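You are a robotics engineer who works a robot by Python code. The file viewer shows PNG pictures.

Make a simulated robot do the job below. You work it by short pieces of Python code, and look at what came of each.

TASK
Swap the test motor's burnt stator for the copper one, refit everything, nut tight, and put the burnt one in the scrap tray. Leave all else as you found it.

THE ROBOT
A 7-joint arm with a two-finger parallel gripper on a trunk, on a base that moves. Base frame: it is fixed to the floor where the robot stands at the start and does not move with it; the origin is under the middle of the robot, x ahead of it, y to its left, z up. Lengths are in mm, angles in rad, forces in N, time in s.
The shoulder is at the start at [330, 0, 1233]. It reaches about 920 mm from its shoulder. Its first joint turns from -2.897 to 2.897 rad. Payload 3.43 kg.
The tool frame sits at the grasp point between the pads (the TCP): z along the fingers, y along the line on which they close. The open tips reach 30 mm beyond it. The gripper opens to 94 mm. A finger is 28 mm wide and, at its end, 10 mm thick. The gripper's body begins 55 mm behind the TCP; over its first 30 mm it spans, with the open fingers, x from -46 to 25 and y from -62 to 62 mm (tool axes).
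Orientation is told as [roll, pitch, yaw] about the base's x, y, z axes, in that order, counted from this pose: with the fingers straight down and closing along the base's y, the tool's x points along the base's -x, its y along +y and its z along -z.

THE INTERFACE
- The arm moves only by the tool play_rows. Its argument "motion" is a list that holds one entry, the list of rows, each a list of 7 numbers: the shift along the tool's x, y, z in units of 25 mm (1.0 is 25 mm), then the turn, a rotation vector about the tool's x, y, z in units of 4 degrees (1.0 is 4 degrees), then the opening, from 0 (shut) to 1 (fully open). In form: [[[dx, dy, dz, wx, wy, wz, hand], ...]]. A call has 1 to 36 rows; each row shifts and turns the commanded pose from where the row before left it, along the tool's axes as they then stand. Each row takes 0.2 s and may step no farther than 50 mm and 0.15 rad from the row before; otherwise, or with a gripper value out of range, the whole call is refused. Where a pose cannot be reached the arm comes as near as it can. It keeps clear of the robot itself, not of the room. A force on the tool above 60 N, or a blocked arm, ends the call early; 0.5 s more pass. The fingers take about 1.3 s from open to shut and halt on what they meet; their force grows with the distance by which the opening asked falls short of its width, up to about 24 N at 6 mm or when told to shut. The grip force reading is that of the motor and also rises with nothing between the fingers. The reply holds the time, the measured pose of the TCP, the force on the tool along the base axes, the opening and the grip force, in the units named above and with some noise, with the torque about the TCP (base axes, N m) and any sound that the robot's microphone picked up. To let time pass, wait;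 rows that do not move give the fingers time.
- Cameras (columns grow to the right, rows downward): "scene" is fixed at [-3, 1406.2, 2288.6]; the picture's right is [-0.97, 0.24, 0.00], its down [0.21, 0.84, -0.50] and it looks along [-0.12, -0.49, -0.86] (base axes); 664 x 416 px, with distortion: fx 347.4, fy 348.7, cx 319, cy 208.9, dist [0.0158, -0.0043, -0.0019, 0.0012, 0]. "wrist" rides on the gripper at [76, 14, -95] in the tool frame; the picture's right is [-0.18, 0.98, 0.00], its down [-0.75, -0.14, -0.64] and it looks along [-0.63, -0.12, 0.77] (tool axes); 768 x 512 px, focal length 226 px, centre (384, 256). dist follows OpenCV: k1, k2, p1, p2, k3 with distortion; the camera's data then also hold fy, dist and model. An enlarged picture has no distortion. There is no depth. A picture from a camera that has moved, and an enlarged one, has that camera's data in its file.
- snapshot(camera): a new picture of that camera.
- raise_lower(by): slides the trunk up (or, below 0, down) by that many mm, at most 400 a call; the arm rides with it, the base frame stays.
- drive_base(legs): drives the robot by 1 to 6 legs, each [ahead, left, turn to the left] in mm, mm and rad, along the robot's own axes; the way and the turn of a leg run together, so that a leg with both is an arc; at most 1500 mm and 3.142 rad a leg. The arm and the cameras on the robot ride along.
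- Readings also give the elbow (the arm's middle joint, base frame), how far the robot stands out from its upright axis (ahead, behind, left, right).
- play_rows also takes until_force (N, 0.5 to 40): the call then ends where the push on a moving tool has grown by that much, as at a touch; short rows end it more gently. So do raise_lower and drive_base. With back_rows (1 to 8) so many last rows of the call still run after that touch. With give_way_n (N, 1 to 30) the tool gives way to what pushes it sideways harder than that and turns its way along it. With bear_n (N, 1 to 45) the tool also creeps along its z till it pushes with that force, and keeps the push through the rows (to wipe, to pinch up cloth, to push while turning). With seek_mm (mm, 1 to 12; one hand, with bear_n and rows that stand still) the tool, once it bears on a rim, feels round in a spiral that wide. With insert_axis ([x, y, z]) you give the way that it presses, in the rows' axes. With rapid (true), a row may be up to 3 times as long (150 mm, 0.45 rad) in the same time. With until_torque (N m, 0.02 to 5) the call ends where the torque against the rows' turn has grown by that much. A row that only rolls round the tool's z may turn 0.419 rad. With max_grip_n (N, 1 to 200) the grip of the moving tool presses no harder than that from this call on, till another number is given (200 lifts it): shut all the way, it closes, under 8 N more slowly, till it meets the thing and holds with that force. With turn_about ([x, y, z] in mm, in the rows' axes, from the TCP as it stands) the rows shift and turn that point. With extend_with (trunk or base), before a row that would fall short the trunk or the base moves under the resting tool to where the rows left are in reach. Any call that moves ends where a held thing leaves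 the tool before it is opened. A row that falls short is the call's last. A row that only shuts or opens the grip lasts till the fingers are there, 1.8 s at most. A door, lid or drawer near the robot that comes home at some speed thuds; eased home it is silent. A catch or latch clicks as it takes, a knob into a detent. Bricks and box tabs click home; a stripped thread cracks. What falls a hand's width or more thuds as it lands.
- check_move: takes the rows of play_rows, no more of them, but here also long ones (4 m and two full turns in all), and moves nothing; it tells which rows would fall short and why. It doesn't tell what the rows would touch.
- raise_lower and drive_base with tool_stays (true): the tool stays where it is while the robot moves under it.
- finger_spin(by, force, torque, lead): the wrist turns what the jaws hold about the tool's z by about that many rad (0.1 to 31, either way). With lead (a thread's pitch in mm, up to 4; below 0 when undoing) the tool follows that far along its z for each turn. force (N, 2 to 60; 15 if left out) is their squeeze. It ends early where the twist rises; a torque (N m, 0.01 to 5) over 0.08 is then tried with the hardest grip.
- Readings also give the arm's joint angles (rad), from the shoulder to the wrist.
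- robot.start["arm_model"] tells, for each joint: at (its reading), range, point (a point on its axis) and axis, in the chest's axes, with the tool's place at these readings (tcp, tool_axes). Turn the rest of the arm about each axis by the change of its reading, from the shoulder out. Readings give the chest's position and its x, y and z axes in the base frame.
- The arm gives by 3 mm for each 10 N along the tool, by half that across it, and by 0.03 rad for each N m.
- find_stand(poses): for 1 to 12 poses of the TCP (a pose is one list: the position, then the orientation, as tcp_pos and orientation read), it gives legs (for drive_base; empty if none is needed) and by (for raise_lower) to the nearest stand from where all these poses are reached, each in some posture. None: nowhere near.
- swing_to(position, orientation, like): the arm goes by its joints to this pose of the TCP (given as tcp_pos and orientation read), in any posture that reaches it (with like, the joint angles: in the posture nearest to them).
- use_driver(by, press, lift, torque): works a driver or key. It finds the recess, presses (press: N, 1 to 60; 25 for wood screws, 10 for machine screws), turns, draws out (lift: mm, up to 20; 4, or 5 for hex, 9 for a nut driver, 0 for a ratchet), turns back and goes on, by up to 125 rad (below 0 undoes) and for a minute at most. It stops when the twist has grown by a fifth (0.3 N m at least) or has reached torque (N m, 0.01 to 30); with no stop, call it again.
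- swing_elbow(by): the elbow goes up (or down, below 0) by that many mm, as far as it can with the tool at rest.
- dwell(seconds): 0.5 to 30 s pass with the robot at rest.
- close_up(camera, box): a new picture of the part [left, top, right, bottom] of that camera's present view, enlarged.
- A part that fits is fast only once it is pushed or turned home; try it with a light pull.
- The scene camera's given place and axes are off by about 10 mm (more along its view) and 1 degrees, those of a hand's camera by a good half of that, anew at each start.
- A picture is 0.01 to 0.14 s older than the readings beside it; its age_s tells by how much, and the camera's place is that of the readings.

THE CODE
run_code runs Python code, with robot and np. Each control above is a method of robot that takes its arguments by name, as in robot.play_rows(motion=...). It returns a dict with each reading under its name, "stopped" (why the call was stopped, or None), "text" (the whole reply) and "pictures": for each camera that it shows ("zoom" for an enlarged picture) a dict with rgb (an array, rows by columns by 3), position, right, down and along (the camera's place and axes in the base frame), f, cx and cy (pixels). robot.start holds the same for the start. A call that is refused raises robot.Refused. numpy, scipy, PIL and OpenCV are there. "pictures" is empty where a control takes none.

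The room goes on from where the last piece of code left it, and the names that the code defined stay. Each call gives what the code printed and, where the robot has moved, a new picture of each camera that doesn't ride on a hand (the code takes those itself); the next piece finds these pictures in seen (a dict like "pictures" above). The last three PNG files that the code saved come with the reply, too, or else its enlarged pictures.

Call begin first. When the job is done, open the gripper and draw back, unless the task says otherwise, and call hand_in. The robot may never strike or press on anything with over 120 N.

Request:
begin()

```text
The code runs in /workdir/runs/start0.
clock: 0.0
tcp_pos: [426.5, -340.0, 1018.6]
orientation: [0.001, -0.001, 0.0]
contact_force: [-0.3, 0.8, 0.2]
torque: [-0.04, -0.02, 0.0]
grip_width: 94.0
grip_force: 0.1
joint angles: [-0.798, -1.161, 1.747, 2.513, 1.456, -2.002, 0.108]
elbow: [117.9, -269.4, 1092.5]
trunk travel left (down, up): [-428.0, 182.0]
robot x, y, heading: [-0.6, 1.9, -0.001]
stands out: [551.0, 450.0, 290.0, 402.0]
chest position: [330.9, 0.5, 1231.6]
chest axes: [[1.0, 0.0, -0.0001], [0.0, 1.0, 0.0001], [0.0001, -0.0001, 1.0]]
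at 0 s; pictures: scene
```

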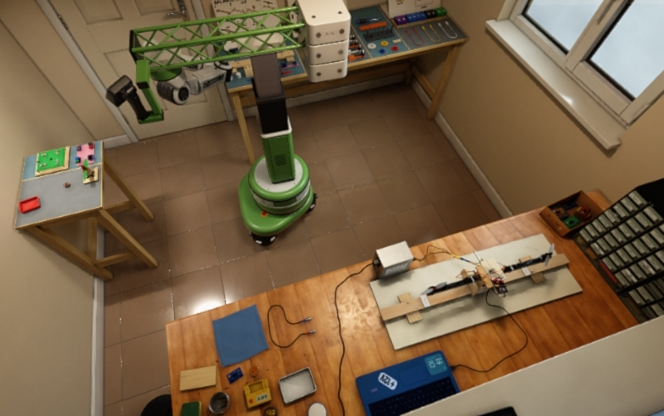

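```python
print(robot.start.keys())
print(robot.start["arm_model"])
from PIL import Image
r=robot.close_up(camera="scene", box=[0,125,130,235])
print(r['text'])
Image.fromarray(r['pictures']['zoom']['rgb']).save('a.png')
r=robot.close_up(camera="scene", box=[220,0,480,130])
Image.fromarray(r['pictures']['zoom']['rgb']).save('b.png')
r=robot.snapshot(camera="wrist")
Image.fromarray(r['pictures']['wrist']['rgb']).save('c.png')
print({k:v for k,v in r['pictures']['wrist'].items() if k!='rgb'})
```

```text
dict_keys(['stopped', 'text', 'clock', 'tcp_pos', 'orientation', 'contact_force', 'torque', 'grip_width', 'grip_force', 'joint angles', 'elbow', 'trunk travel left (down, up)', 'robot x, y, heading', 'stands out', 'chest position', 'chest axes', 'pictures', 'arm_model'])
{'at': [-0.79814, -1.15995, 1.74707, 2.51362, 1.4556, -2.00154, 0.10821], 'range': [[-2.86234, 2.86234], [-1.15192, 2.16421], [-2.56563, 2.56563], [0.03491, 2.56563], [-2.86234, 2.86234], [-2.00713, 2.00713], [-3.00197, 3.00197]], 'point': [[-0.1, 0.1, 100.2], [-0.1, 0.1, 0.2], [-71.3, -73.0, -44.2], [-212.9, -271.1, -141.9], [-112.0, -297.7, -101.8], [97.1, -340.0, -8.4], [97.1, -340.0, -78.4]], 'axis': [[0.0001, -0.0001, -1.0], [0.716, -0.6981, 0.0001], [-0.64, -0.6565, -0.3994], [-0.4001, -0.1591, 0.9026], [0.9033, 0.0981, 0.4177], [0.1079, -0.9942, 0.0], [0.0002, 0.0, -1.0]], 'slides': [False, False, False, False, False, False, False], 'tcp': [97.1, -340.0, -213.4], 'tool_axes': [[-1.0, 0.0, -0.0002], [0.0, 1.0, 0.0], [0.0002, 0.0, -1.0]]}
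3.80 times; it has an f, cx and cy of its own
{'position': array([ 350.5, -326.2, 1113.5]), 'right': array([1.834e-01, 9.830e-01, 2.000e-04]), 'down': array([ 0.754 , -0.1408,  0.6416]), 'along': array([ 0.6307, -0.1175, -0.7671]), 'f': 226.4, 'cx': 384.0, 'cy': 256.0, 'age_s': 0.017}
at 0 s; pictures: a.png, b.png, c.png
```

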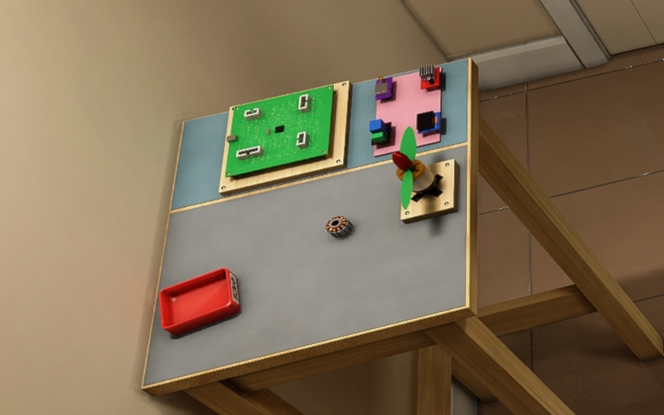

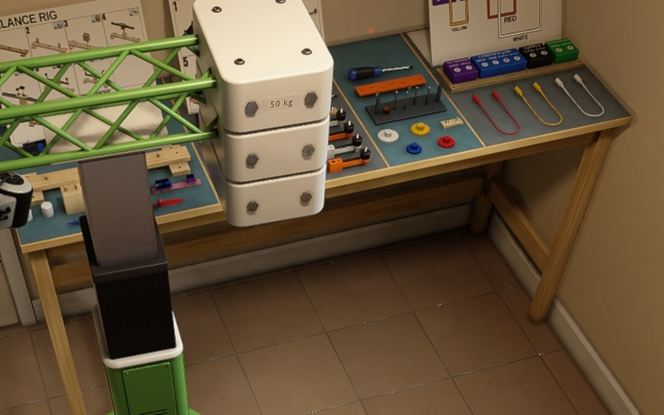

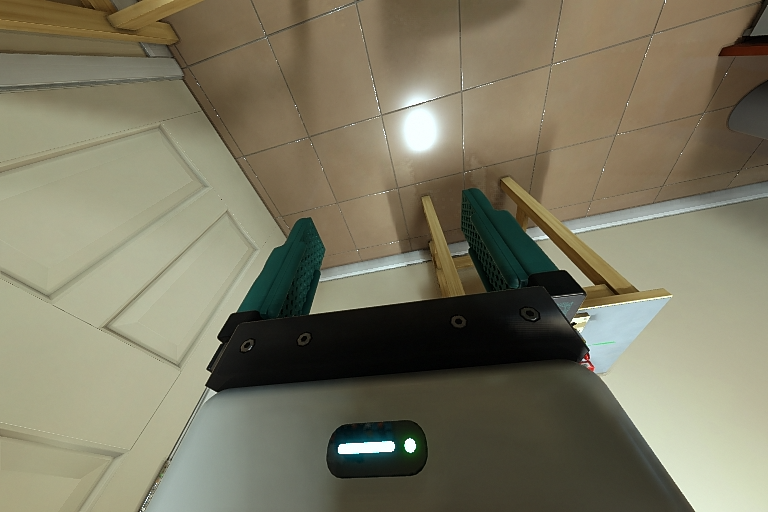

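```python
r=robot.close_up(camera="scene", box=[52,148,112,198])
print(r['text'])
Image.fromarray(r['pictures']['zoom']['rgb']).save('a.png')
print({k:v for k,v in r['pictures']['zoom'].items() if k!='rgb'})
r=robot.close_up(camera="scene", box=[0,170,80,230])
Image.fromarray(r['pictures']['zoom']['rgb']).save('b.png')
sc=robot.start['pictures']['scene']
print({k:v for k,v in sc.items() if k!='rgb'})
import cv2
def ray(p,u,v):
    if 'dist' in p and p['dist'] is not None:
        K=np.array([[p['f'],0,p['cx']],[0,p.get('fy',p['f']),p['cy']],[0,0,1]])
        x,y=cv2.undistortPoints(np.array([[[u,v]]],float),K,np.array(p['dist'],float))[0,0]
    else:
        x=(u-p['cx'])/p['f']; y=(v-p['cy'])/p.get('fy',p['f'])
    d=np.array(p['right'])*x+np.array(p['down'])*y+np.array(p['along'])
    return np.array(p['position'],float), d/np.linalg.norm(d)
def onz(p,u,v,z):
    o,d=ray(p,u,v); return o+d*(z-o[2])/d[2]
for n,(u,v) in dict(leg1=(156,265),leg2=(152,219),leg3=(108,280),base=(282,215)).items():
    print(n,onz(sc,u,v,0))
for z in (700,750,800,850,900):
    print(z,[onz(sc,u,v,z).round() for (u,v) in [(102,208),(103,141),(25,156),(14,228),(67,185),(90,177),(30,205)]])
```

```text
8.34 times; it has an f, cx and cy of its own
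{'position': array([  -3. , 1406.2, 2288.6]), 'right': array([-0.9697,  0.2445,  0.    ]), 'down': array([ 0.2114,  0.8386, -0.502 ]), 'along': array([-0.1227, -0.4868, -0.8648]), 'f': 2898.7, 'cx': 2300.4, 'cy': 501.5, 'age_s': 0.064}
{'position': array([  -3. , 1406.2, 2288.6]), 'right': array([-0.9697,  0.2445,  0.    ]), 'down': array([ 0.2114,  0.8386, -0.502 ]), 'along': array([-0.1227, -0.4868, -0.8648]), 'f': 347.4, 'cx': 319.0, 'cy': 208.9, 'fy': 348.7, 'dist': array([ 0.0158, -0.0043, -0.0019,  0.0012,  0.    ]), 'model': 'radial', 'age_s': 0.064}
leg1 [882.18796461 277.63250627   0.        ]
leg2 [ 904.90188301 -101.81621237    0.        ]
leg3 [1198.57168452  308.59473789    0.        ]
base [-44.10502808 101.15234621   0.        ]
700 [array([881., 228., 700.]), array([ 901., -249.,  700.]), array([1326., -238.,  700.]), array([1305.,  244.,  700.]), array([1073.,   31.,  700.]), array([956.,   5., 700.]), array([1248.,  118.,  700.])]
750 [array([853., 265., 750.]), array([ 872., -197.,  750.]), array([1284., -186.,  750.]), array([1264.,  280.,  750.]), array([1040.,   74.,  750.]), array([926.,  49., 750.]), array([1209.,  159.,  750.])]
800 [array([825., 302., 800.]), array([ 844., -144.,  800.]), array([1242., -134.,  800.]), array([1223.,  317.,  800.]), array([1006.,  117.,  800.]), array([896.,  93., 800.]), array([1169.,  199.,  800.])]
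850 [array([797., 339., 850.]), array([815., -92., 850.]), array([1201.,  -82.,  850.]), array([1182.,  354.,  850.]), array([972., 161., 850.]), array([866., 137., 850.]), array([1130.,  240.,  850.])]
900 [array([770., 377., 900.]), array([787., -40., 900.]), array([1159.,  -31.,  900.]), array([1140.,  390.,  900.]), array([938., 204., 900.]), array([835., 181., 900.]), array([1091.,  280.,  900.])]
at 0 s; pictures: a.png, b.png
```

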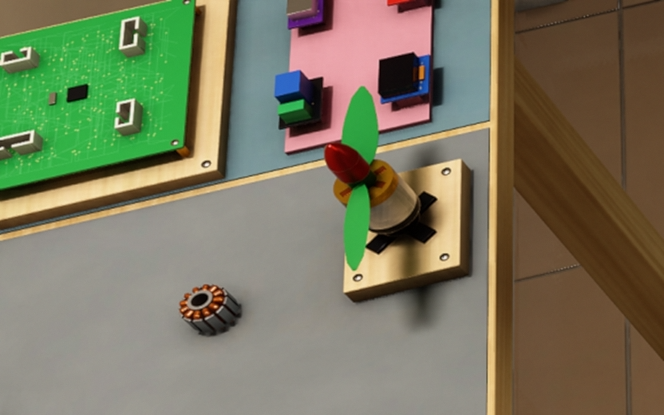

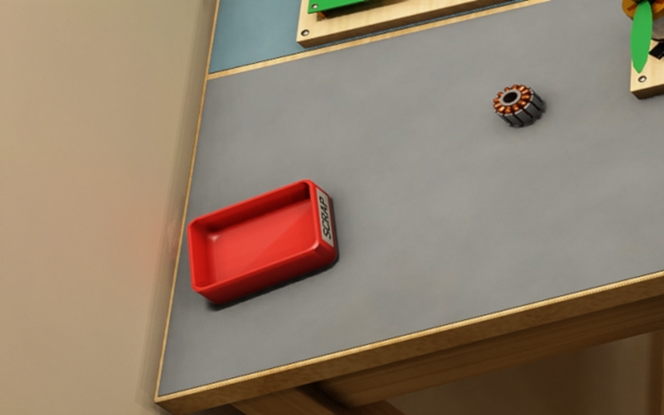

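```python
from scipy.spatial.transform import Rotation as Rot
import time, json
R0=np.diag([-1.,1,-1])
def o2R(o): return Rot.from_euler('xyz',o).as_matrix()@R0
def R2o(R): return Rot.from_matrix(R@R0).as_euler('xyz')
S={'last':robot.start,'hand':1.0}
def upd(r):
    S['last']=r; return r
def pose():
    r=S['last']; return np.array(r['tcp_pos'],float), o2R(r['orientation'])
def brief(r=None):
    r=r or S['last']
    print('t',r['clock'],'p',np.round(r['tcp_pos'],1),'o',np.round(r['orientation'],3),'F',r['contact_force'],'T',r['torque'],'w',r['grip_width'],'g',r['grip_force'],'stop',r['stopped'])
def rows_to(p0,Ra,p1,Rb,hand,step=20,astep=0.12,nmin=1):
    p0=np.array(p0,float);p1=np.array(p1,float)
    rv=Rot.from_matrix(Ra.T@Rb).as_rotvec()
    n=int(max(nmin,np.ceil(np.linalg.norm(p1-p0)/step),np.ceil(np.linalg.norm(rv)/astep)))
    rows=[];R=Ra.copy()
    for i in range(n):
        d=R.T@((p1-p0)/n)
        rows.append(list(d/25)+list(rv/n/np.radians(4))+[hand])
        R=R@Rot.from_rotvec(rv/n).as_matrix()
    return [[float(x) for x in r] for r in rows]
AM=robot.start['arm_model']
def fk(q,chest=None):
    T=np.eye(4); pts=[]
    for i in range(7):
        a=np.array(AM['axis'][i]);a=a/np.linalg.norm(a);p=np.array(AM['point'][i])
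        pts.append((T@np.r_[p,1])[:3])
        Ri=Rot.from_rotvec(a*(q[i]-AM['at'][i])).as_matrix()
        Ti=np.eye(4);Ti[:3,:3]=Ri;Ti[:3,3]=p-Ri@p
        T=T@Ti
    p=(T@np.r_[AM['tcp'],1])[:3]; R=T[:3,:3]@np.array(AM['tool_axes']).T
    if chest is not None: p=p+chest; pts=[x+chest for x in pts]
    return p,R,np.array(pts)
print(fk(robot.start['joint angles'],np.array(robot.start['chest position'])))
p,R=pose()
rows=rows_to(p,R,[750,80,1080],o2R([0,0,0]),1.0,step=40)
print(robot.check_move(motion=[rows])['text'])
print(robot.find_stand(poses=[[900,90,950,0,0,0],[900,90,800,0,0,0],[1170,200,830,0,0,0],[1000,250,800,0,0,0]])['text'])
```

```text
(array([ 427.65875288, -339.75246048, 1018.29390233]), array([[-9.99999287e-01,  2.94893382e-04, -1.17394989e-03],
       [ 2.95066108e-04,  9.99999946e-01, -1.46957074e-04],
       [ 1.17390649e-03, -1.47303356e-04, -9.99999320e-01]]), array([[ 3.30800000e+02,  6.00000000e-01,  1.33180000e+03],
       [ 3.30800001e+02,  6.00001400e-01,  1.23180000e+03],
       [ 2.59557250e+02, -7.25233569e+01,  1.18750717e+03],
       [ 1.17859013e+02, -2.70676444e+02,  1.09005757e+03],
       [ 2.18776275e+02, -2.97325853e+02,  1.13008126e+03],
       [ 4.27940413e+02, -3.39722349e+02,  1.22329371e+03],
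       [ 4.27844236e+02, -3.39732629e+02,  1.15329377e+03]]))
would fall short: row 1, 2, 3, 4, 5, 6, 7, 8, 9, 10, 11, 12, 13, 14 (row 1: joint 2, 4, 6 at its end (1 is at the shoulder); short by 10.0 mm and 0.0 rad; another posture of the arm reaches the last pose; with extend_with the robot looks for a place from which the rows are in reach)
legs: [[300.0, 150.0, 0.0]]
by: 0.0
at 0 s; pictures: scene
```

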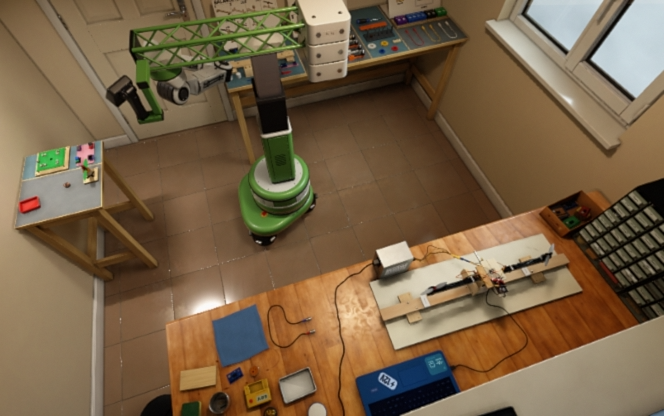

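```python
from scipy.optimize import least_squares
lo=np.array([a for a,b in AM['range']]);hi=np.array([b for a,b in AM['range']])
def ik(p,R,q0,chest,w=0.5):
    mid=(lo+hi)/2; half=(hi-lo)/2
    def f(q):
        pp,RR,_=fk(q,chest)
        return np.r_[pp-p,300*Rot.from_matrix(RR.T@R).as_rotvec(),w*((q-mid)/half)**3]
    s=least_squares(f,np.clip(q0,lo+1e-3,hi-1e-3),bounds=(lo,hi),max_nfev=60)
    return s.x,np.linalg.norm(s.fun[:6])
ch=np.array(robot.start['chest position'])
rng=np.random.default_rng(0)
sols=[]
for k in range(24):
    q,e=ik(np.array([780,60,1050.]),o2R([0,0,0]),rng.uniform(lo,hi),ch,w=2)
    if e<2:
        sols.append(q); print(q.round(2),'margin',np.minimum(q-lo,hi-q).min().round(2),'elbow',fk(q,ch)[2][3].round())
```

```text
[-1.03  1.65  1.59  1.76 -1.65 -1.54 -0.73] margin 0.47 elbow [ 552.  299. 1262.]
[-1.07  1.68  1.57  2.18  1.48  1.5   2.04] margin 0.39 elbow [ 540.  306. 1274.]
[-1.03  1.65  1.59  1.76 -1.65 -1.54 -0.73] margin 0.47 elbow [ 552.  299. 1262.]
[ 0.77  1.67 -1.61  1.76 -1.48  1.52 -2.15] margin 0.49 elbow [ 622. -230. 1269.]
[ 0.77  1.67 -1.61  1.76 -1.48  1.52 -2.15] margin 0.49 elbow [ 622. -230. 1269.]
[ 0.77  1.67 -1.61  1.76 -1.48  1.52 -2.15] margin 0.49 elbow [ 622. -230. 1269.]
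[ 0.77  1.67 -1.61  1.76 -1.48  1.52 -2.15] margin 0.49 elbow [ 622. -230. 1269.]
[-1.07  1.68  1.57  2.18  1.48  1.5   2.04] margin 0.39 elbow [ 540.  306. 1274.]
[ 0.77  1.67 -1.61  1.76 -1.48  1.52 -2.15] margin 0.49 elbow [ 622. -230. 1269.]
[-1.07  1.68  1.57  2.18  1.48  1.5   2.04] margin 0.39 elbow [ 540.  306. 1274.]
at 0 s; pictures: none, as the robot has not moved
```

```python
r=upd(robot.swing_to(position=[720,60,1100],orientation=[0,0,0],like=[-1.03,1.65,1.59,1.76,-1.65,-1.54,-0.73]))
print(r['text'])
P={}
def snap(name,box=None,save=True,flip=False):
    if box is None:
        r=robot.snapshot(camera='wrist'); p=r['pictures']['wrist']
    else:
        r=robot.close_up(camera='wrist',box=[int(b) for b in box]); p=r['pictures']['zoom']
    P[name]=p
    if save: Image.fromarray(p['rgb'][::-1,::-1] if flip else p['rgb']).save(name+'.png')
    return p
snap('w1')
```

```text
Traceback (most recent call last):
  File "code5", line 2, in <module>
    r=upd(robot.swing_to(position=[720,60,1100],orientation=[0,0,0],like=[-1.03,1.65,1.59,1.76,-1.65,-1.54,-0.73]))
          ~~~~~~~~~~~~~~^^^^^^^^^^^^^^^^^^^^^^^^^^^^^^^^^^^^^^^^^^^^^^^^^^^^^^^^^^^^^^^^^^^^^^^^^^^^^^^^^^^^^^^^^^
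Refused: it found no way there; nothing moved
at 0 s; pictures: scene
```

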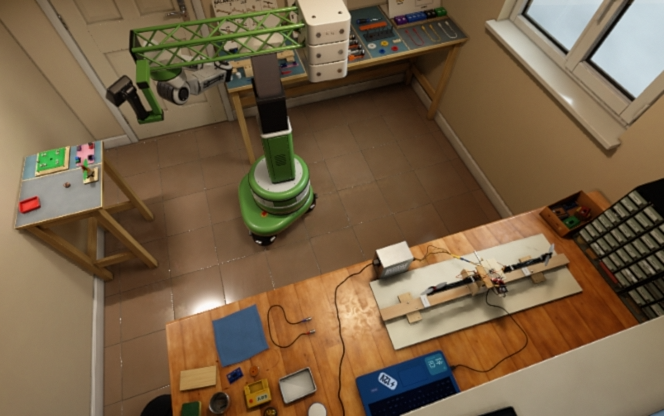

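```python
P={}
def snap(name,box=None,save=True,flip=False):
    if box is None:
        r=robot.snapshot(camera='wrist'); p=r['pictures']['wrist']
    else:
        r=robot.close_up(camera='wrist',box=[int(b) for b in box]); p=r['pictures']['zoom']
    P[name]=p
    if save: Image.fromarray(p['rgb'][::-1,::-1] if flip else p['rgb']).save(name+'.png')
    return p
q0=np.array(robot.start['joint angles'])
p0,Ra=pose()
for tgt in ([720,60,1050],[600,-300,950],[500,-450,950],[700,-100,900]):
    print('target',tgt)
    seenq=[]
    for k in range(25):
        q,e=ik(np.array(tgt,float),o2R([0,0,0]),q0 if k==0 else rng.uniform(lo,hi),ch,w=2)
        if e<2 and not any(np.abs(q-s).max()<0.1 for s in seenq):
            seenq.append(q)
            path=np.array([fk(q0+(q-q0)*t,ch)[0] for t in np.linspace(0,1,15)])
            d=(np.array(tgt)-p0);d/=np.linalg.norm(d)
            dev=np.linalg.norm(np.cross(path-p0,d),axis=1).max()
            print(k,q.round(2),'margin',np.minimum(q-lo,hi-q).min().round(2),'elbow',fk(q,ch)[2][3].round(),'dev',dev.round(),'zmin',path[:,2].min().round())
```

```text
target [720, 60, 1050]
5 [-1.14  1.66  1.58  1.98 -1.65 -1.53 -0.83] margin 0.48 elbow [ 518.  321. 1266.] dev 226.0 zmin 836.0
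11 [ 0.88  1.68 -1.55  2.38  1.66 -1.5   1.5 ] margin 0.19 elbow [ 594. -260. 1273.] dev 196.0 zmin 871.0
14 [ 0.84  1.68 -1.59  1.98 -1.48  1.51 -2.01] margin 0.48 elbow [ 605. -249. 1271.] dev 430.0 zmin 868.0
16 [-1.18  1.69  1.55  2.38  1.48  1.5   1.95] margin 0.18 elbow [ 504.  328. 1276.] dev 244.0 zmin 996.0
target [600, -300, 950]
0 [-1.28 -1.05  1.61  2.31  1.2  -1.94  0.37] margin 0.07 elbow [ 273. -319. 1049.] dev 13.0 zmin 950.0
2 [ 1.84  1.55 -1.81  2.32  1.39 -1.41  0.5 ] margin 0.24 elbow [ 267. -366. 1213.] dev 363.0 zmin 854.0
9 [-0.13  1.51  1.74  1.92 -1.46 -1.44 -1.81] margin 0.57 elbow [ 702.   10. 1203.] dev 185.0 zmin 806.0
12 [-0.16  1.55  1.82  2.32  1.75  1.41  0.96] margin 0.24 elbow [ 703.   23. 1216.] dev 210.0 zmin 929.0
target [500, -450, 950]
0 [-1.07 -1.06  1.73  2.04  1.16 -1.92 -0.16] margin 0.09 elbow [ 205. -303. 1056.] dev 9.0 zmin 950.0
1 [-2.79 -1.04 -1.75  2.03  1.99  1.94  0.88] margin 0.07 elbow [ 622. -146. 1051.] dev 494.0 zmin 713.0
2 [0.33 1.55 1.78 2.05 1.69 1.4  0.74] margin 0.52 elbow [ 669. -156. 1215.] dev 187.0 zmin 909.0
3 [ 0.36  1.49  1.69  1.63 -1.48 -1.46 -2.01] margin 0.55 elbow [ 663. -166. 1196.] dev 234.0 zmin 753.0
4 [ 2.05  1.53 -1.74  1.63 -1.62  1.41  2.73] margin 0.27 elbow [ 192. -345. 1211.] dev 512.0 zmin 825.0
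5 [ 2.09  1.54 -1.77  2.05  1.45 -1.41 -0.03] margin 0.52 elbow [ 179. -339. 1212.] dev 446.0 zmin 841.0
10 [-2.75 -1.04 -1.93  1.66 -1.04 -1.93 -1.86] margin 0.08 elbow [ 620. -157. 1057.] dev 343.0 zmin 695.0
11 [-1.1  -1.08  1.89  1.66 -2.06  1.9   2.6 ] margin 0.08 elbow [ 213. -312. 1066.] dev 387.0 zmin 950.0
target [700, -100, 900]
0 [-1.77 -0.98  1.45  2.33  1.05 -1.89  0.91] margin 0.12 elbow [ 427. -291. 1021.] dev 53.0 zmin 900.0
1 [ 2.34 -0.99 -1.66  1.97 -1.05 -1.86 -1.07] margin 0.15 elbow [ 575.  197. 1030.] dev 551.0 zmin 696.0
3 [-0.72  1.43  1.82  1.95 -1.34 -1.4  -1.26] margin 0.61 elbow [ 629.  216. 1170.] dev 176.0 zmin 798.0
4 [ 1.23  1.5  -1.88  1.95 -1.75  1.31 -2.39] margin 0.61 elbow [ 487. -336. 1196.] dev 541.0 zmin 844.0
6 [-0.75  1.47  1.95  2.34  1.91  1.38  1.5 ] margin 0.22 elbow [ 623.  227. 1180.] dev 248.0 zmin 887.0
10 [ 1.29  1.44 -1.93  2.34  1.22 -1.41  1.1 ] margin 0.22 elbow [ 465. -342. 1172.] dev 316.0 zmin 847.0
at 0 s; pictures: none, as the robot has not moved
```

```python
cands=[]
for tgt in ([650,0,1000],[620,-150,980],[600,-300,950],[550,-350,900],[620,-150,880],[550,-300,830]):
    for like in ([-1.14,1.66,1.58,1.98,-1.65,-1.53,-0.83],[-0.16,1.55,1.82,2.32,1.75,1.41,0.96]):
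        q,e=ik(np.array(tgt,float),o2R([0,0,0]),np.array(like),ch,w=2)
        path=np.array([fk(q0+(q-q0)*t,ch)[0] for t in np.linspace(0,1,15)])
        d=(np.array(tgt)-p0);d/=np.linalg.norm(d)
        dev=np.linalg.norm(np.cross(path-p0,d),axis=1).max()
        print(tgt,q.round(2),round(e,1),'dev',dev.round(),'zmin',path[:,2].min().round())
        if e<2: cands.append((tgt,q))
cands.sort(key=lambda c:c[1][5]>0)
for tgt,q in cands:
    try:
        r=upd(robot.swing_to(position=tgt,orientation=[0,0,0],like=[float(x) for x in q])); print('OK',tgt); print(r['text']); break
    except robot.Refused as e: print('refused',tgt,e)
```

```text
[650, 0, 1000] [-1.08  1.61  1.68  2.22 -1.54 -1.46 -1.15] 0.0 dev 180.0 zmin 874.0
[650, 0, 1000] [-1.1   1.12  1.46  2.57  1.72  2.01  1.72] 14.0 dev 281.0 zmin 986.0
[620, -150, 980] [-0.59  1.58  1.72  2.19 -1.49 -1.45 -1.61] 0.0 dev 154.0 zmin 863.0
[620, -150, 980] [-0.64  1.07  1.53  2.57  1.82  2.01  1.28] 5.7 dev 265.0 zmin 970.0
[600, -300, 950] [-0.13  1.51  1.74  1.92 -1.46 -1.44 -1.81] 0.0 dev 185.0 zmin 806.0
[600, -300, 950] [-0.16  1.55  1.82  2.32  1.75  1.41  0.96] 0.0 dev 210.0 zmin 929.0
[550, -350, 900] [ 0.06  1.41  1.78  1.84 -1.35 -1.42 -1.94] 0.0 dev 178.0 zmin 782.0
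[550, -350, 900] [0.04 1.47 1.91 2.24 1.87 1.37 0.81] 0.0 dev 193.0 zmin 881.0
[620, -150, 880] [-0.58  1.4   1.89  2.11 -1.25 -1.39 -1.58] 0.0 dev 149.0 zmin 818.0
[620, -150, 880] [-0.62  1.42  2.07  2.48  2.06  1.4   1.2 ] 0.0 dev 259.0 zmin 878.0
[550, -300, 830] [-0.09  1.25  1.87  1.9  -1.16 -1.4  -1.9 ] 0.0 dev 162.0 zmin 770.0
[550, -300, 830] [-0.1   1.32  2.09  2.27  2.1   1.36  0.85] 0.0 dev 192.0 zmin 825.0
refused [650, 0, 1000] it found no way there; nothing moved
refused [620, -150, 980] it found no way there; nothing moved
refused [600, -300, 950] it found no way there; nothing moved
OK [550, -350, 900]
clock: 6.5
tcp_pos: [549.9, -349.8, 900.1]
orientation: [0.0, -0.001, -0.003]
contact_force: [-0.5, 0.3, -0.1]
torque: [0.03, -0.01, 0.0]
grip_width: 94.0
grip_force: 0.1
joint angles: [0.045, 1.363, 1.738, 1.848, -1.325, -1.471, -1.922]
elbow: [691.5, -54.8, 1146.8]
trunk travel left (down, up): [-428.0, 182.0]
robot x, y, heading: [-0.6, 1.9, -0.001]
stands out: [762.0, 450.0, 290.0, 415.0]
chest position: [329.1, -0.8, 1230.2]
chest axes: [[1.0, 0.0, -0.0002], [0.0, 1.0, 0.0], [0.0002, 0.0, 1.0]]
at 6 s; pictures: scene
```

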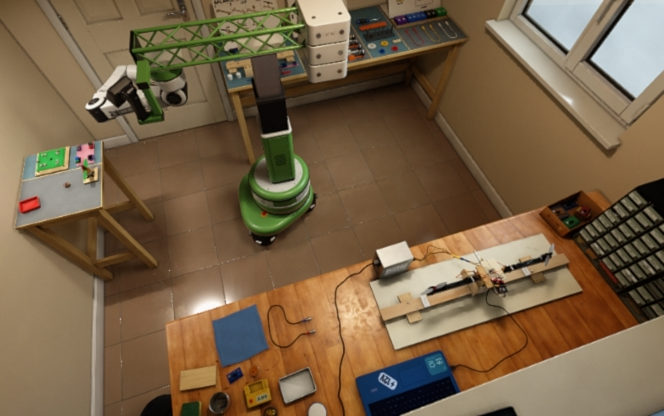

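```python
def move(p1,o=None,R=None,hand=None,step=20,astep=0.1,still=0,nmin=1,quiet=False,**kw):
    p0,Ra=pose()
    Rb=R if R is not None else (o2R(o) if o is not None else Ra)
    if hand is not None: S['hand']=hand
    rows=rows_to(p0,Ra,p1,Rb,S['hand'],step,astep,nmin)
    rows+= [[0,0,0,0,0,0,S['hand']]]*still
    for i in range(0,len(rows),36):
        r=upd(robot.play_rows(motion=[rows[i:i+36]],**kw))
        if r['stopped']: break
    if not quiet: brief(r)
    return r
move([600,-300,1080],[0,0,0],step=30)
r=move([750,80,1080],[0,0,0],step=30)
print(r['text'])
snap('w1')
```

```text
t 8.4 p [ 600.6 -300.4 1078.4] o [-0.003  0.002  0.006] F [-0.1, -0.1, -0.7] T [0.0, 0.0, 0.0] w 94.0 g 0.2 stop None
t 11.7 p [ 750.3   80.5 1082.8] o [ 0.003  0.001 -0.007] F [-0.1, 0.0, -0.7] T [-0.02, -0.01, 0.01] w 94.0 g 0.0 stop None
clock: 11.7
tcp_pos: [750.3, 80.5, 1082.8]
orientation: [0.003, 0.001, -0.007]
contact_force: [-0.1, 0.0, -0.7]
torque: [-0.02, -0.01, 0.01]
grip_width: 94.0
grip_force: 0.0
joint angles: [-1.082, 1.424, 1.286, 1.843, -1.499, -1.887, -0.723]
elbow: [537.3, 308.8, 1187.7]
joints allow a turn about the tool's z of: [0.698, -2.269]
trunk travel left (down, up): [-428.0, 182.0]
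robot x, y, heading: [-0.6, 1.9, -0.001]
stands out: [847.0, 450.0, 389.0, 290.0]
chest position: [330.2, -0.9, 1233.4]
chest axes: [[1.0, 0.0, -0.0002], [0.0, 1.0, -0.0001], [0.0002, 0.0001, 1.0]]
at 12 s; pictures: scene, w1.png
```

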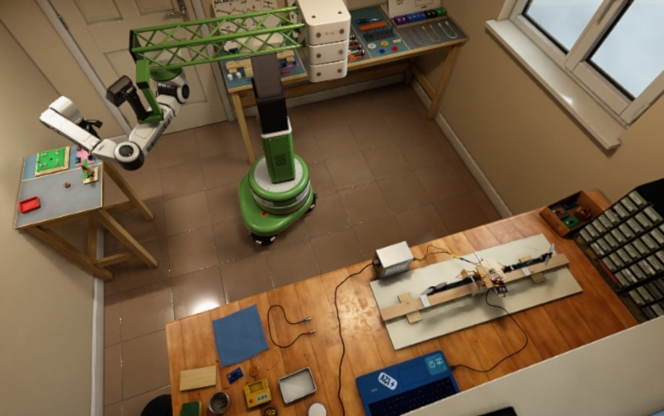

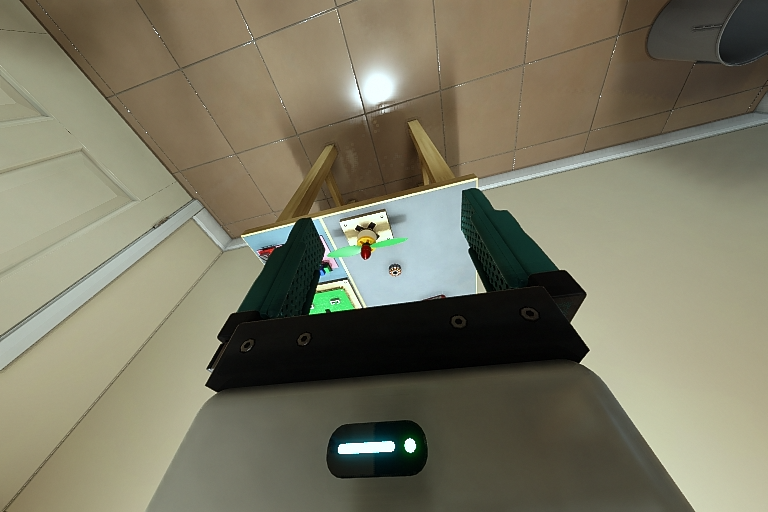

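```python
def tri(obs):
    A=np.zeros((3,3));b=np.zeros(3);rs=[]
    for p,u,v in obs:
        if isinstance(p,str): p=P[p]
        o,d=ray(p,u,v);M=np.eye(3)-np.outer(d,d);A+=M;b+=M@o;rs.append((o,d))
    x=np.linalg.solve(A,b)
    return x.round(1),[round(float(np.linalg.norm(np.cross(x-o,d))),1) for o,d in rs]
def proj(p,X):
    if isinstance(p,str): p=P[p]
    d=np.array(X,float)-p['position']; z=d@p['along']
    return np.stack([p['cx']+p['f']*(d@p['right'])/z, p['cy']+p.get('fy',p['f'])*(d@p['down'])/z],-1)
print('stator',tri([(sc,67,184),('w1',395,271)]))
print('nut',tri([(sc,84.5,166),('w1',366,257)]))
print('corner',tri([(sc,102,208),('w1',477,176)]))
print('corner',tri([(sc,103,141),('w1',241,235)]))
snap('z1',[320,190,440,290],flip=True)
```

```text
stator (array([1060.9,   51. ,  747. ]), [16.2, 16.2])
nut (array([944.4,   6.5, 811.5]), [19.8, 19.8])
corner (array([871. , 245.8, 724.8]), [3.5, 3.5])
corner (array([1160.1, -714.2,  253.6]), [5.0, 5.0])
at 12 s; pictures: z1.png
```

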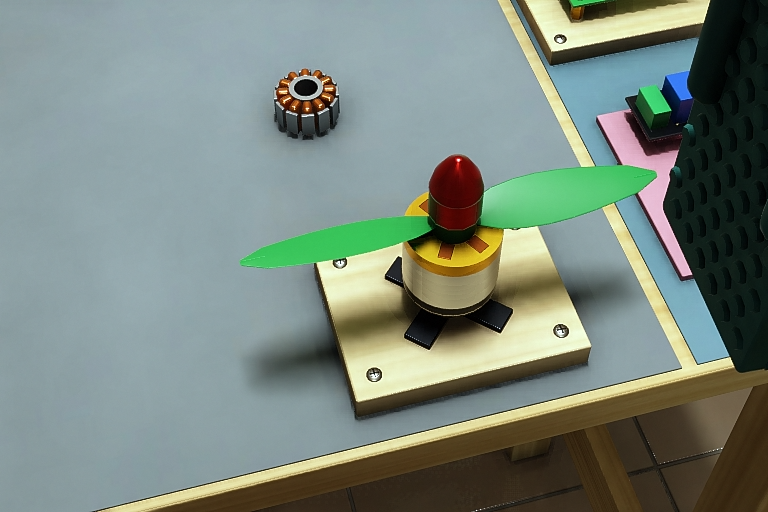

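```python
print([onz(sc,u,v,z).round() for u,v,z in [(238,200,150),(240,185,200),(252,235,100),(312,195,150)]])
r=upd(robot.drive_base(legs=[[250,60,0]],tool_stays=False))
print(r['text'])
snap('w2')
```

```text
[array([243., -12., 150.]), array([ 206., -102.,  200.]), array([192., 264., 100.]), array([-285.,   77.,  150.])]
clock: 14.4
tcp_pos: [1002.2, 139.9, 1081.9]
orientation: [0.003, 0.001, -0.007]
contact_force: [0.1, -0.5, 0.2]
torque: [0.01, -0.01, 0.01]
grip_width: 94.0
grip_force: 0.0
joint angles: [-1.082, 1.424, 1.286, 1.843, -1.499, -1.887, -0.723]
elbow: [785.5, 367.0, 1188.4]
trunk travel left (down, up): [-428.0, 182.0]
robot x, y, heading: [254.7, 58.8, 0.002]
stands out: [847.0, 450.0, 389.0, 317.0]
chest position: [581.5, 58.6, 1232.2]
chest axes: [[1.0, -0.0006, -0.0001], [0.0006, 1.0, 0.0], [0.0001, 0.0, 1.0]]
at 14 s; pictures: scene, w2.png
```

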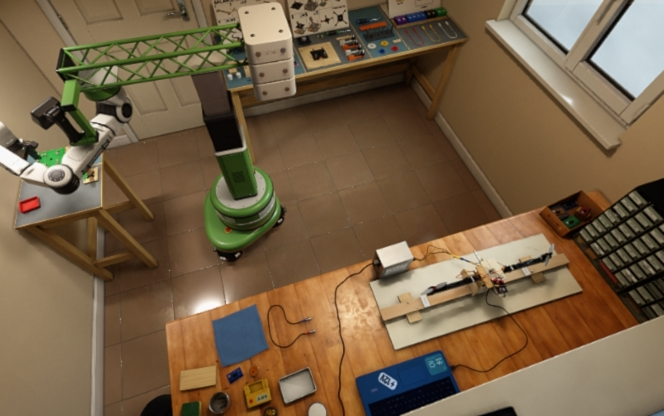

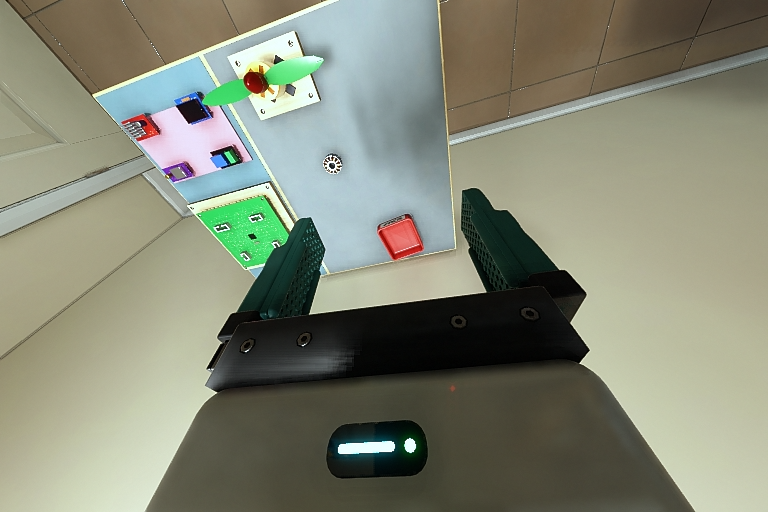

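```python
print('stator',tri([('w2',332,164),('w1',395,271)]))
print('nut',tri([('w2',252,82),('w1',366,258)]))
snap('z2',[190,20,340,130])
snap('z3',[300,130,440,270])
r=robot.close_up(camera="scene", box=[280,0,380,70])
Image.fromarray(r['pictures']['zoom']['rgb']).save('a.png')
```

```text
stator (array([1028.5,   51.6,  804.2]), [0.6, 0.6])
nut (array([913.3,  18.1, 882.9]), [0.9, 0.9])
at 14 s; pictures: z2.png, z3.png, a.png
```

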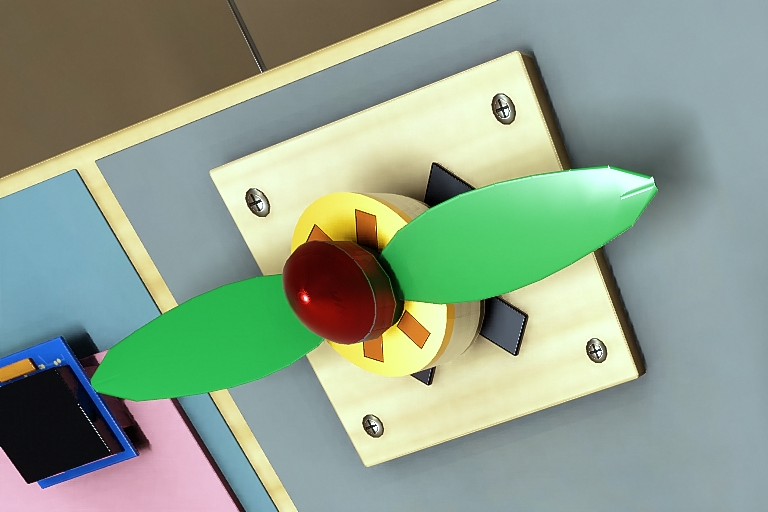

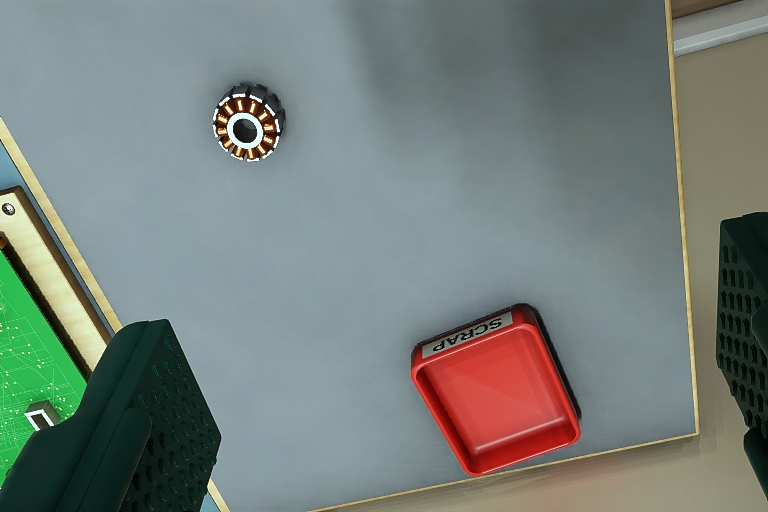

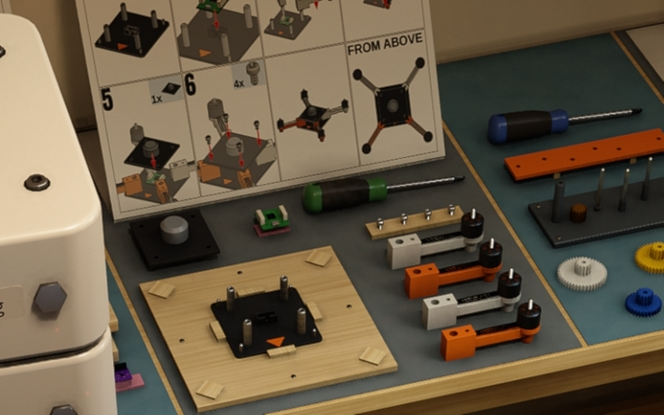

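```python
move([880,20,960],[0,0,0],still=2)
print(S['last']['joint angles'])
snap('w3')
def zoomat(name,X,half=64,cam=None,**kw):
    p=snap('_tmp',save=False)
    u,v=proj(p,X)
    hv=half*2/3
    u=np.clip(u,half,768-half);v=np.clip(v,hv,512-hv)
    return snap(name,[round(u-half),round(v-hv),round(u+half),round(v+hv)],**kw)
zoomat('z4',[913,18,840],half=100,flip=True)
move([850,10,920],[0,-0.6,0],still=2)
print(S['last']['joint angles'])
zoomat('z5',[913,18,840],half=120,flip=True)
```

```text
t 17.2 p [879.2  20.3 958.3] o [0.002 0.    0.   ] F [-0.1, -0.6, -0.8] T [0.01, 0.01, -0.01] w 94.0 g 0.1 stop None
[-1.0, 1.3, 1.634, 2.264, -1.321, -1.696, -1.258]
t 18.8 p [859.8  12.8 933.7] o [-0.001 -0.412  0.001] F [0.2, -0.6, -0.3] T [-0.02, -0.02, 0.02] w 94.0 g 0.0 stop None
[-0.967, 1.414, 1.847, 2.564, -0.843, -1.576, -1.627]
at 19 s; pictures: scene, w3.png, z4.png, z5.png
```

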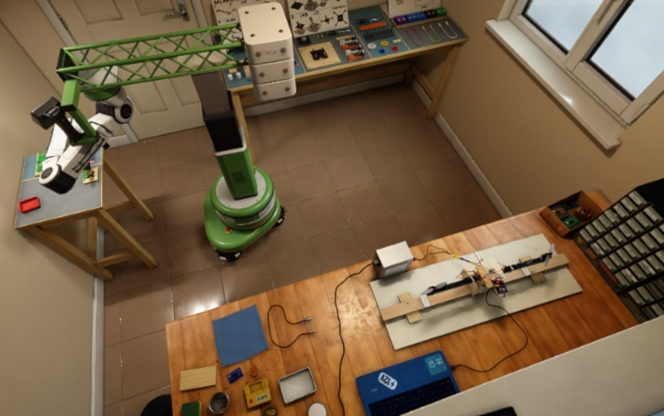

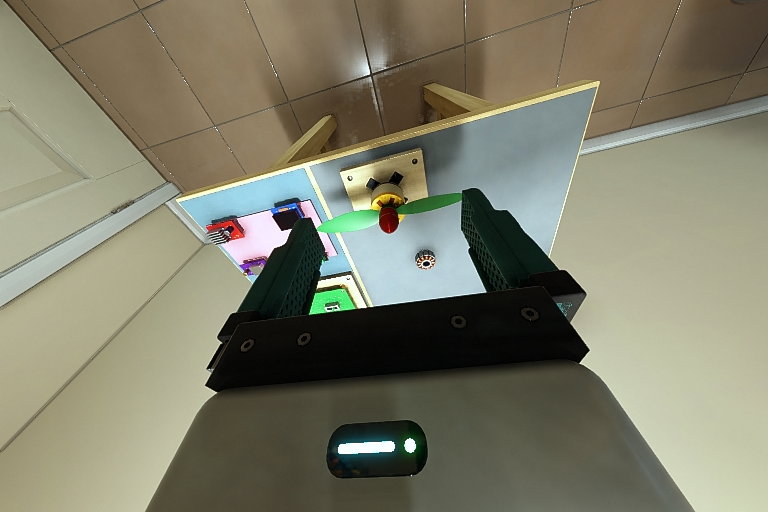

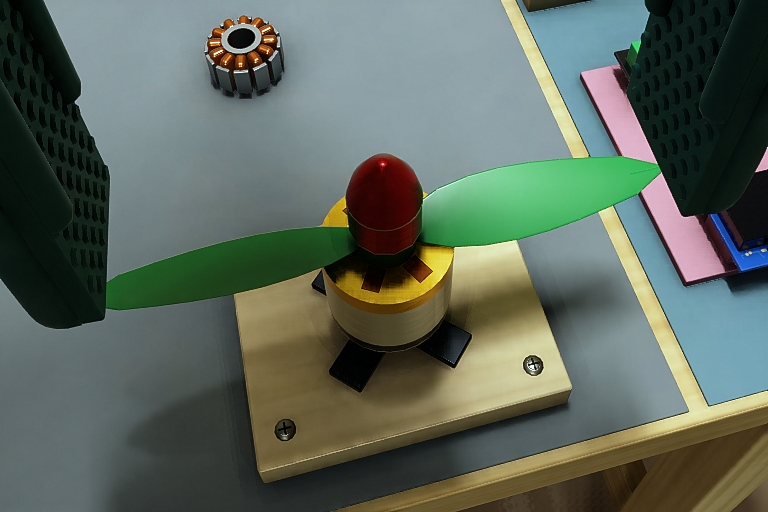

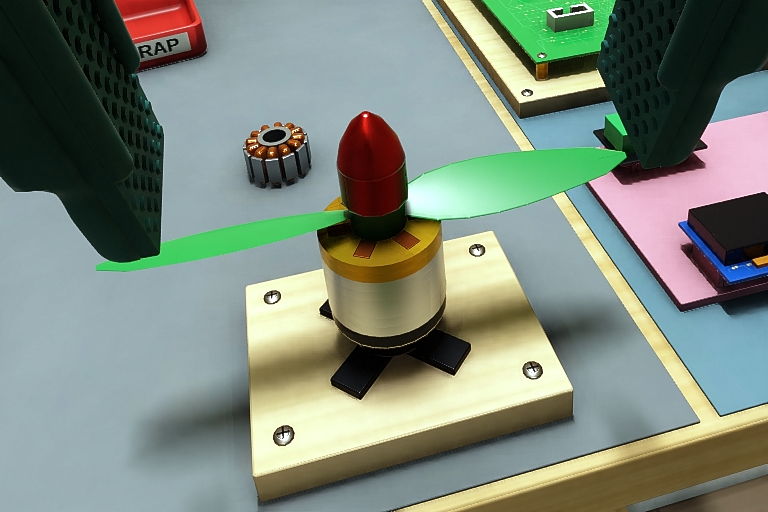

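```python
def F(n,u,v): return (n,767-u,511-v)
scr=[tri([F('z5',284,435),F('z4',285,430),('z2',503,108),F('z1',374,374)]),
tri([F('z5',533,369),F('z4',533,365),('z2',258,202),F('z1',561,330)]),
tri([F('z5',272,297),('z2',596,350),F('z1',340,262)]),
tri([F('z5',477,250),('z2',373,426)])]
for s in scr: print(s)
print('tip',tri([F('z5',366,113),F('z4',383,160),('z2',300,296),F('z1',457,157)]))
print('stator',tri([F('z5',274,135),F('z4',241,39),('z3',245,131),F('z1',306,88)]))
for n in ['z4','z5']: print({k:v for k,v in P[n].items() if k!='rgb'})
move([900,20,970],[0,0,0],still=2)
move([900,20,970],[0,0,0],still=2)
print(S['last']['text'])
```

```text
(array([883.8,  51. , 808.5]), [1.5, 1.2, 1.4, 1.2])
(array([888.8, -20.9, 808.3]), [1.5, 1.4, 1.4, 1.2])
(array([936.3,  54.2, 807.6]), [1.5, 1.0, 1.7])
(array([941.9, -17.4, 808.5]), [0.9, 0.9])
tip (array([912.7,  17.3, 888.5]), [1.2, 0.9, 1.6, 0.9])
stator (array([1027.7,   52.9,  811.6]), [1.8, 1.8, 1.7, 1.4])
{'position': array([ 803. ,   33.1, 1053.2]), 'right': array([0.1842, 0.9829, 0.0026]), 'down': array([ 0.7556, -0.1433,  0.639 ]), 'along': array([ 0.6285, -0.1157, -0.7692]), 'f': 865.2, 'cx': 364.9, 'cy': 443.2, 'age_s': 0.026}
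{'position': array([750.9,  27.2, 990. ]), 'right': array([0.1675, 0.9833, 0.0718]), 'down': array([ 0.4345, -0.139 ,  0.8898]), 'along': array([ 0.8849, -0.1179, -0.4505]), 'f': 724.6, 'cx': 358.4, 'cy': 467.2, 'age_s': 0.036}
t 20.2 p [900.2  19.8 970.7] o [0.002 0.005 0.004] F [0.6, 0.8, 0.4] T [-0.02, 0.03, -0.02] w 94.0 g 0.0 stop None
t 21.3 p [899.9  20.8 968.2] o [ 0.001  0.    -0.003] F [1.0, -0.2, 0.1] T [-0.04, 0.05, 0.02] w 94.0 g 0.1 stop None
clock: 21.3
tcp_pos: [899.9, 20.8, 968.2]
orientation: [0.001, 0.0, -0.003]
contact_force: [1.0, -0.2, 0.1]
mean force: [-0.04, -0.36, 0.28]
torque: [-0.04, 0.05, 0.02]
grip_width: 94.0
grip_force: 0.1
joint angles: [-0.96, 1.466, 1.684, 2.201, -1.419, -1.541, -1.248]
elbow: [822.6, 340.2, 1189.9]
joints allow a turn about the tool's z of: [0.0, -1.745]
trunk travel left (down, up): [-428.0, 182.0]
robot x, y, heading: [254.5, 58.7, 0.002]
stands out: [756.0, 450.0, 348.0, 317.0]
chest position: [580.9, 60.8, 1232.3]
chest axes: [[1.0, -0.0005, -0.0002], [0.0005, 1.0, -0.0001], [0.0002, 0.0001, 1.0]]
at 21 s; pictures: scene
```

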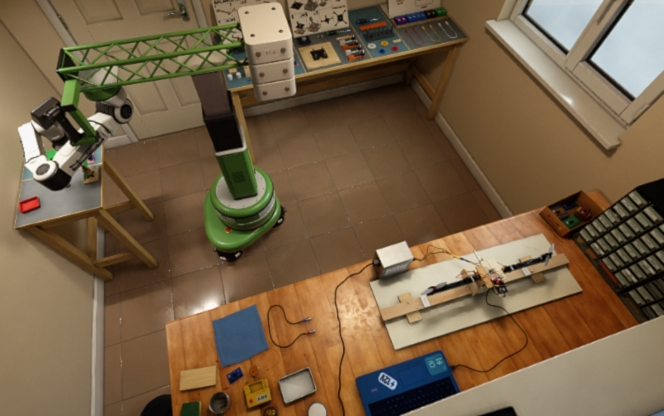

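```python
for i in range(4):
    brief(upd(robot.dwell(seconds=0.5)))
for i in range(3):
    brief(upd(robot.play_rows(motion=[[[0,0,0,0,0,0,1]]*2])))
for s in (1,-1):
    print(robot.check_move(motion=[[[0,0,0,0,0,s*1.5,1]]*20])['text'])
print(S['last']['text'])
```

```text
t 21.8 p [900.   20.8 968.4] o [ 0.001  0.    -0.003] F [0.4, -0.8, 0.0] T [0.0, 0.0, 0.0] w 94.0 g 0.0 stop None
t 22.3 p [900.   20.8 968.4] o [ 0.001  0.    -0.003] F [0.1, -0.6, 1.2] T [-0.01, 0.03, -0.01] w 94.0 g 0.0 stop None
t 22.8 p [900.   20.8 968.4] o [ 0.001  0.    -0.003] F [0.7, 0.5, -0.4] T [0.05, 0.0, 0.0] w 94.0 g 0.1 stop None
t 23.3 p [900.   20.8 968.4] o [ 0.001  0.    -0.003] F [-0.7, -0.5, 0.5] T [0.01, 0.02, -0.03] w 94.0 g 0.0 stop None
t 23.8 p [900.   20.8 968.4] o [ 0.001  0.    -0.003] F [0.0, 0.1, -0.8] T [-0.01, -0.01, -0.02] w 94.0 g 0.1 stop None
t 24.3 p [900.   20.8 968.4] o [ 0.001  0.    -0.003] F [0.5, -0.8, -0.6] T [-0.04, -0.03, 0.04] w 94.0 g 0.0 stop None
t 24.8 p [900.   20.8 968.4] o [ 0.001  0.    -0.003] F [-0.1, -0.2, 0.6] T [-0.03, 0.01, -0.01] w 94.0 g 0.1 stop None
every row is in reach
would fall short: row 19, 20 (row 19: joint 6, 7 at its end (1 is at the shoulder); short by 2.0 mm and 0.07 rad; another posture of the arm reaches the last pose; with extend_with the robot looks for a place from which the rows are in reach)
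clock: 24.8
tcp_pos: [900.0, 20.8, 968.4]
orientation: [0.001, 0.0, -0.003]
contact_force: [-0.1, -0.2, 0.6]
mean force: [-0.15, 0.24, -0.16]
torque: [-0.03, 0.01, -0.01]
grip_width: 94.0
grip_force: 0.1
joint angles: [-0.96, 1.466, 1.684, 2.201, -1.419, -1.541, -1.248]
elbow: [824.3, 342.3, 1191.0]
joints allow a turn about the tool's z of: [0.0, -1.745]
trunk travel left (down, up): [-428.0, 182.0]
robot x, y, heading: [254.5, 58.7, 0.002]
stands out: [756.0, 450.0, 348.0, 317.0]
chest position: [580.9, 60.8, 1232.3]
chest axes: [[1.0, -0.0005, -0.0002], [0.0005, 1.0, -0.0001], [0.0002, 0.0001, 1.0]]
at 25 s; pictures: scene
```

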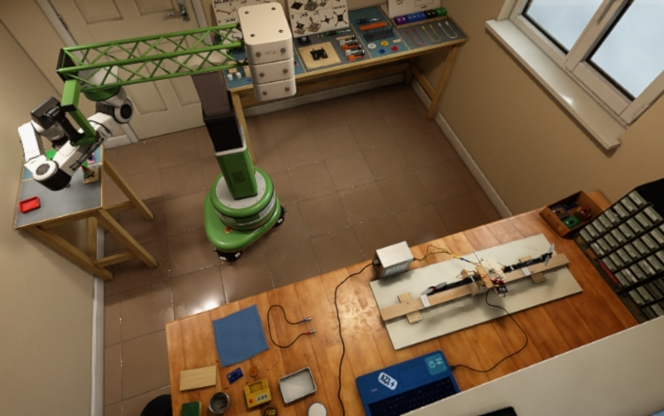

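```python
from scipy import ndimage as ndi
def rect(p,c,z,half=8,res=10):
    if isinstance(p,str): p=P[p]
    n=int(2*half*res); g=(np.arange(n)-(n-1)/2)/res
    # picture up = +x, picture left = +y
    X=c[0]-g[:,None]+0*g[None,:]; Y=c[1]-g[None,:]+0*g[:,None]
    uv=proj(p,np.stack([X,Y,np.full_like(X,z)],-1)).astype(np.float32)
    return cv2.remap(p['rgb'],uv[...,0],uv[...,1],cv2.INTER_CUBIC),X,Y
SCR=np.array([s[0] for s in scr])
views={}
def calview(name):
    tp=pose()
    p=snap('_t',save=False)
    uv=proj(p,SCR); c=uv.mean(0); h=max(64,(uv.max(0)-uv.min(0))[0]/2+16,((uv.max(0)-uv.min(0))[1]/2+16)*1.5)
    c=np.clip(c,[h,h/1.5],[768-h,512-h/1.5])
    snap(name,[c[0]-h,c[1]-h/1.5,c[0]+h,c[1]+h/1.5],save=False)
    views[name]=tp
k=0
for pos,o in [([900,20,968],[0,0,0]),([940,20,950],[0,0,0]),([925,40,950],[0,0,0.7]),([915,40,960],[0,0,1.4]),([913,0,1010],[0,0,1.4]),([925,10,950],[0,0,-0.7]),([915,0,960],[0,0,-1.4]),([960,20,1000],[0,0.3,-0.7]),([920,20,960],[0.3,0,0]),([920,20,960],[-0.3,0,0])]:
    move(pos,o,still=2)
    calview('c%d'%k);k+=1
move([913,17,970],[0,0,0],still=2)
tiles=[np.hstack([rect(n,s,808.3,8,6)[0] for n in views]) for s in SCR]
Image.fromarray(np.vstack(tiles)).save('a.png')
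print(S['last']['joint angles'])
```

```text
t 25.5 p [901.1  17.6 968.8] o [ 0.001  0.    -0.003] F [-0.3, 0.7, 0.6] T [-0.03, 0.0, 0.02] w 94.0 g 0.1 stop None
t 26.6 p [938.6  21.7 948.5] o [ 0.001  0.002 -0.003] F [-0.4, 0.3, 0.1] T [0.01, 0.02, 0.02] w 94.0 g 0.1 stop None
t 28.8 p [925.4  39.1 951.4] o [0.    0.001 0.707] F [-0.7, -0.3, -0.1] T [-0.02, 0.03, 0.02] w 94.0 g 0.1 stop None
t 30.8 p [915.6  41.  960.4] o [-0.003  0.004  1.399] F [-0.5, -0.5, 0.0] T [-0.01, -0.01, 0.0] w 94.0 g 0.0 stop None
t 32.3 p [ 912.5   -1.4 1009.9] o [-0.005  0.003  1.398] F [-1.2, -0.4, 0.2] T [0.02, 0.04, -0.01] w 94.0 g 0.0 stop None
t 37.0 p [923.6  11.1 949.6] o [ 0.002  0.004 -0.696] F [0.3, 0.2, -0.2] T [-0.02, 0.02, 0.02] w 94.0 g 0.0 stop None
t 39.1 p [9.171e+02 1.000e-01 9.585e+02] o [ 0.     0.006 -1.402] F [0.4, 0.1, 0.7] T [0.02, 0.03, -0.02] w 94.0 g 0.1 stop None
t 41.3 p [959.8  19.4 999.6] o [ 0.001  0.3   -0.698] F [0.4, -0.5, -0.5] T [0.0, 0.01, 0.02] w 94.0 g 0.0 stop None
t 43.5 p [920.3  20.  961.4] o [ 0.295  0.005 -0.001] F [0.2, 0.0, 0.6] T [0.0, 0.03, 0.01] w 94.0 g 0.1 stop None
t 45.3 p [919.2  20.6 959.5] o [-0.297 -0.007 -0.001] F [-0.1, 0.3, -0.1] T [0.01, 0.0, 0.0] w 94.0 g 0.1 stop None
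t 46.6 p [914.3  17.7 970. ] o [-0.007  0.    -0.003] F [0.0, -0.1, -0.5] T [0.02, -0.02, -0.01] w 94.0 g 0.0 stop None
[-0.949, 1.421, 1.641, 2.161, -1.41, -1.592, -1.213]
at 47 s; pictures: scene, a.png
```

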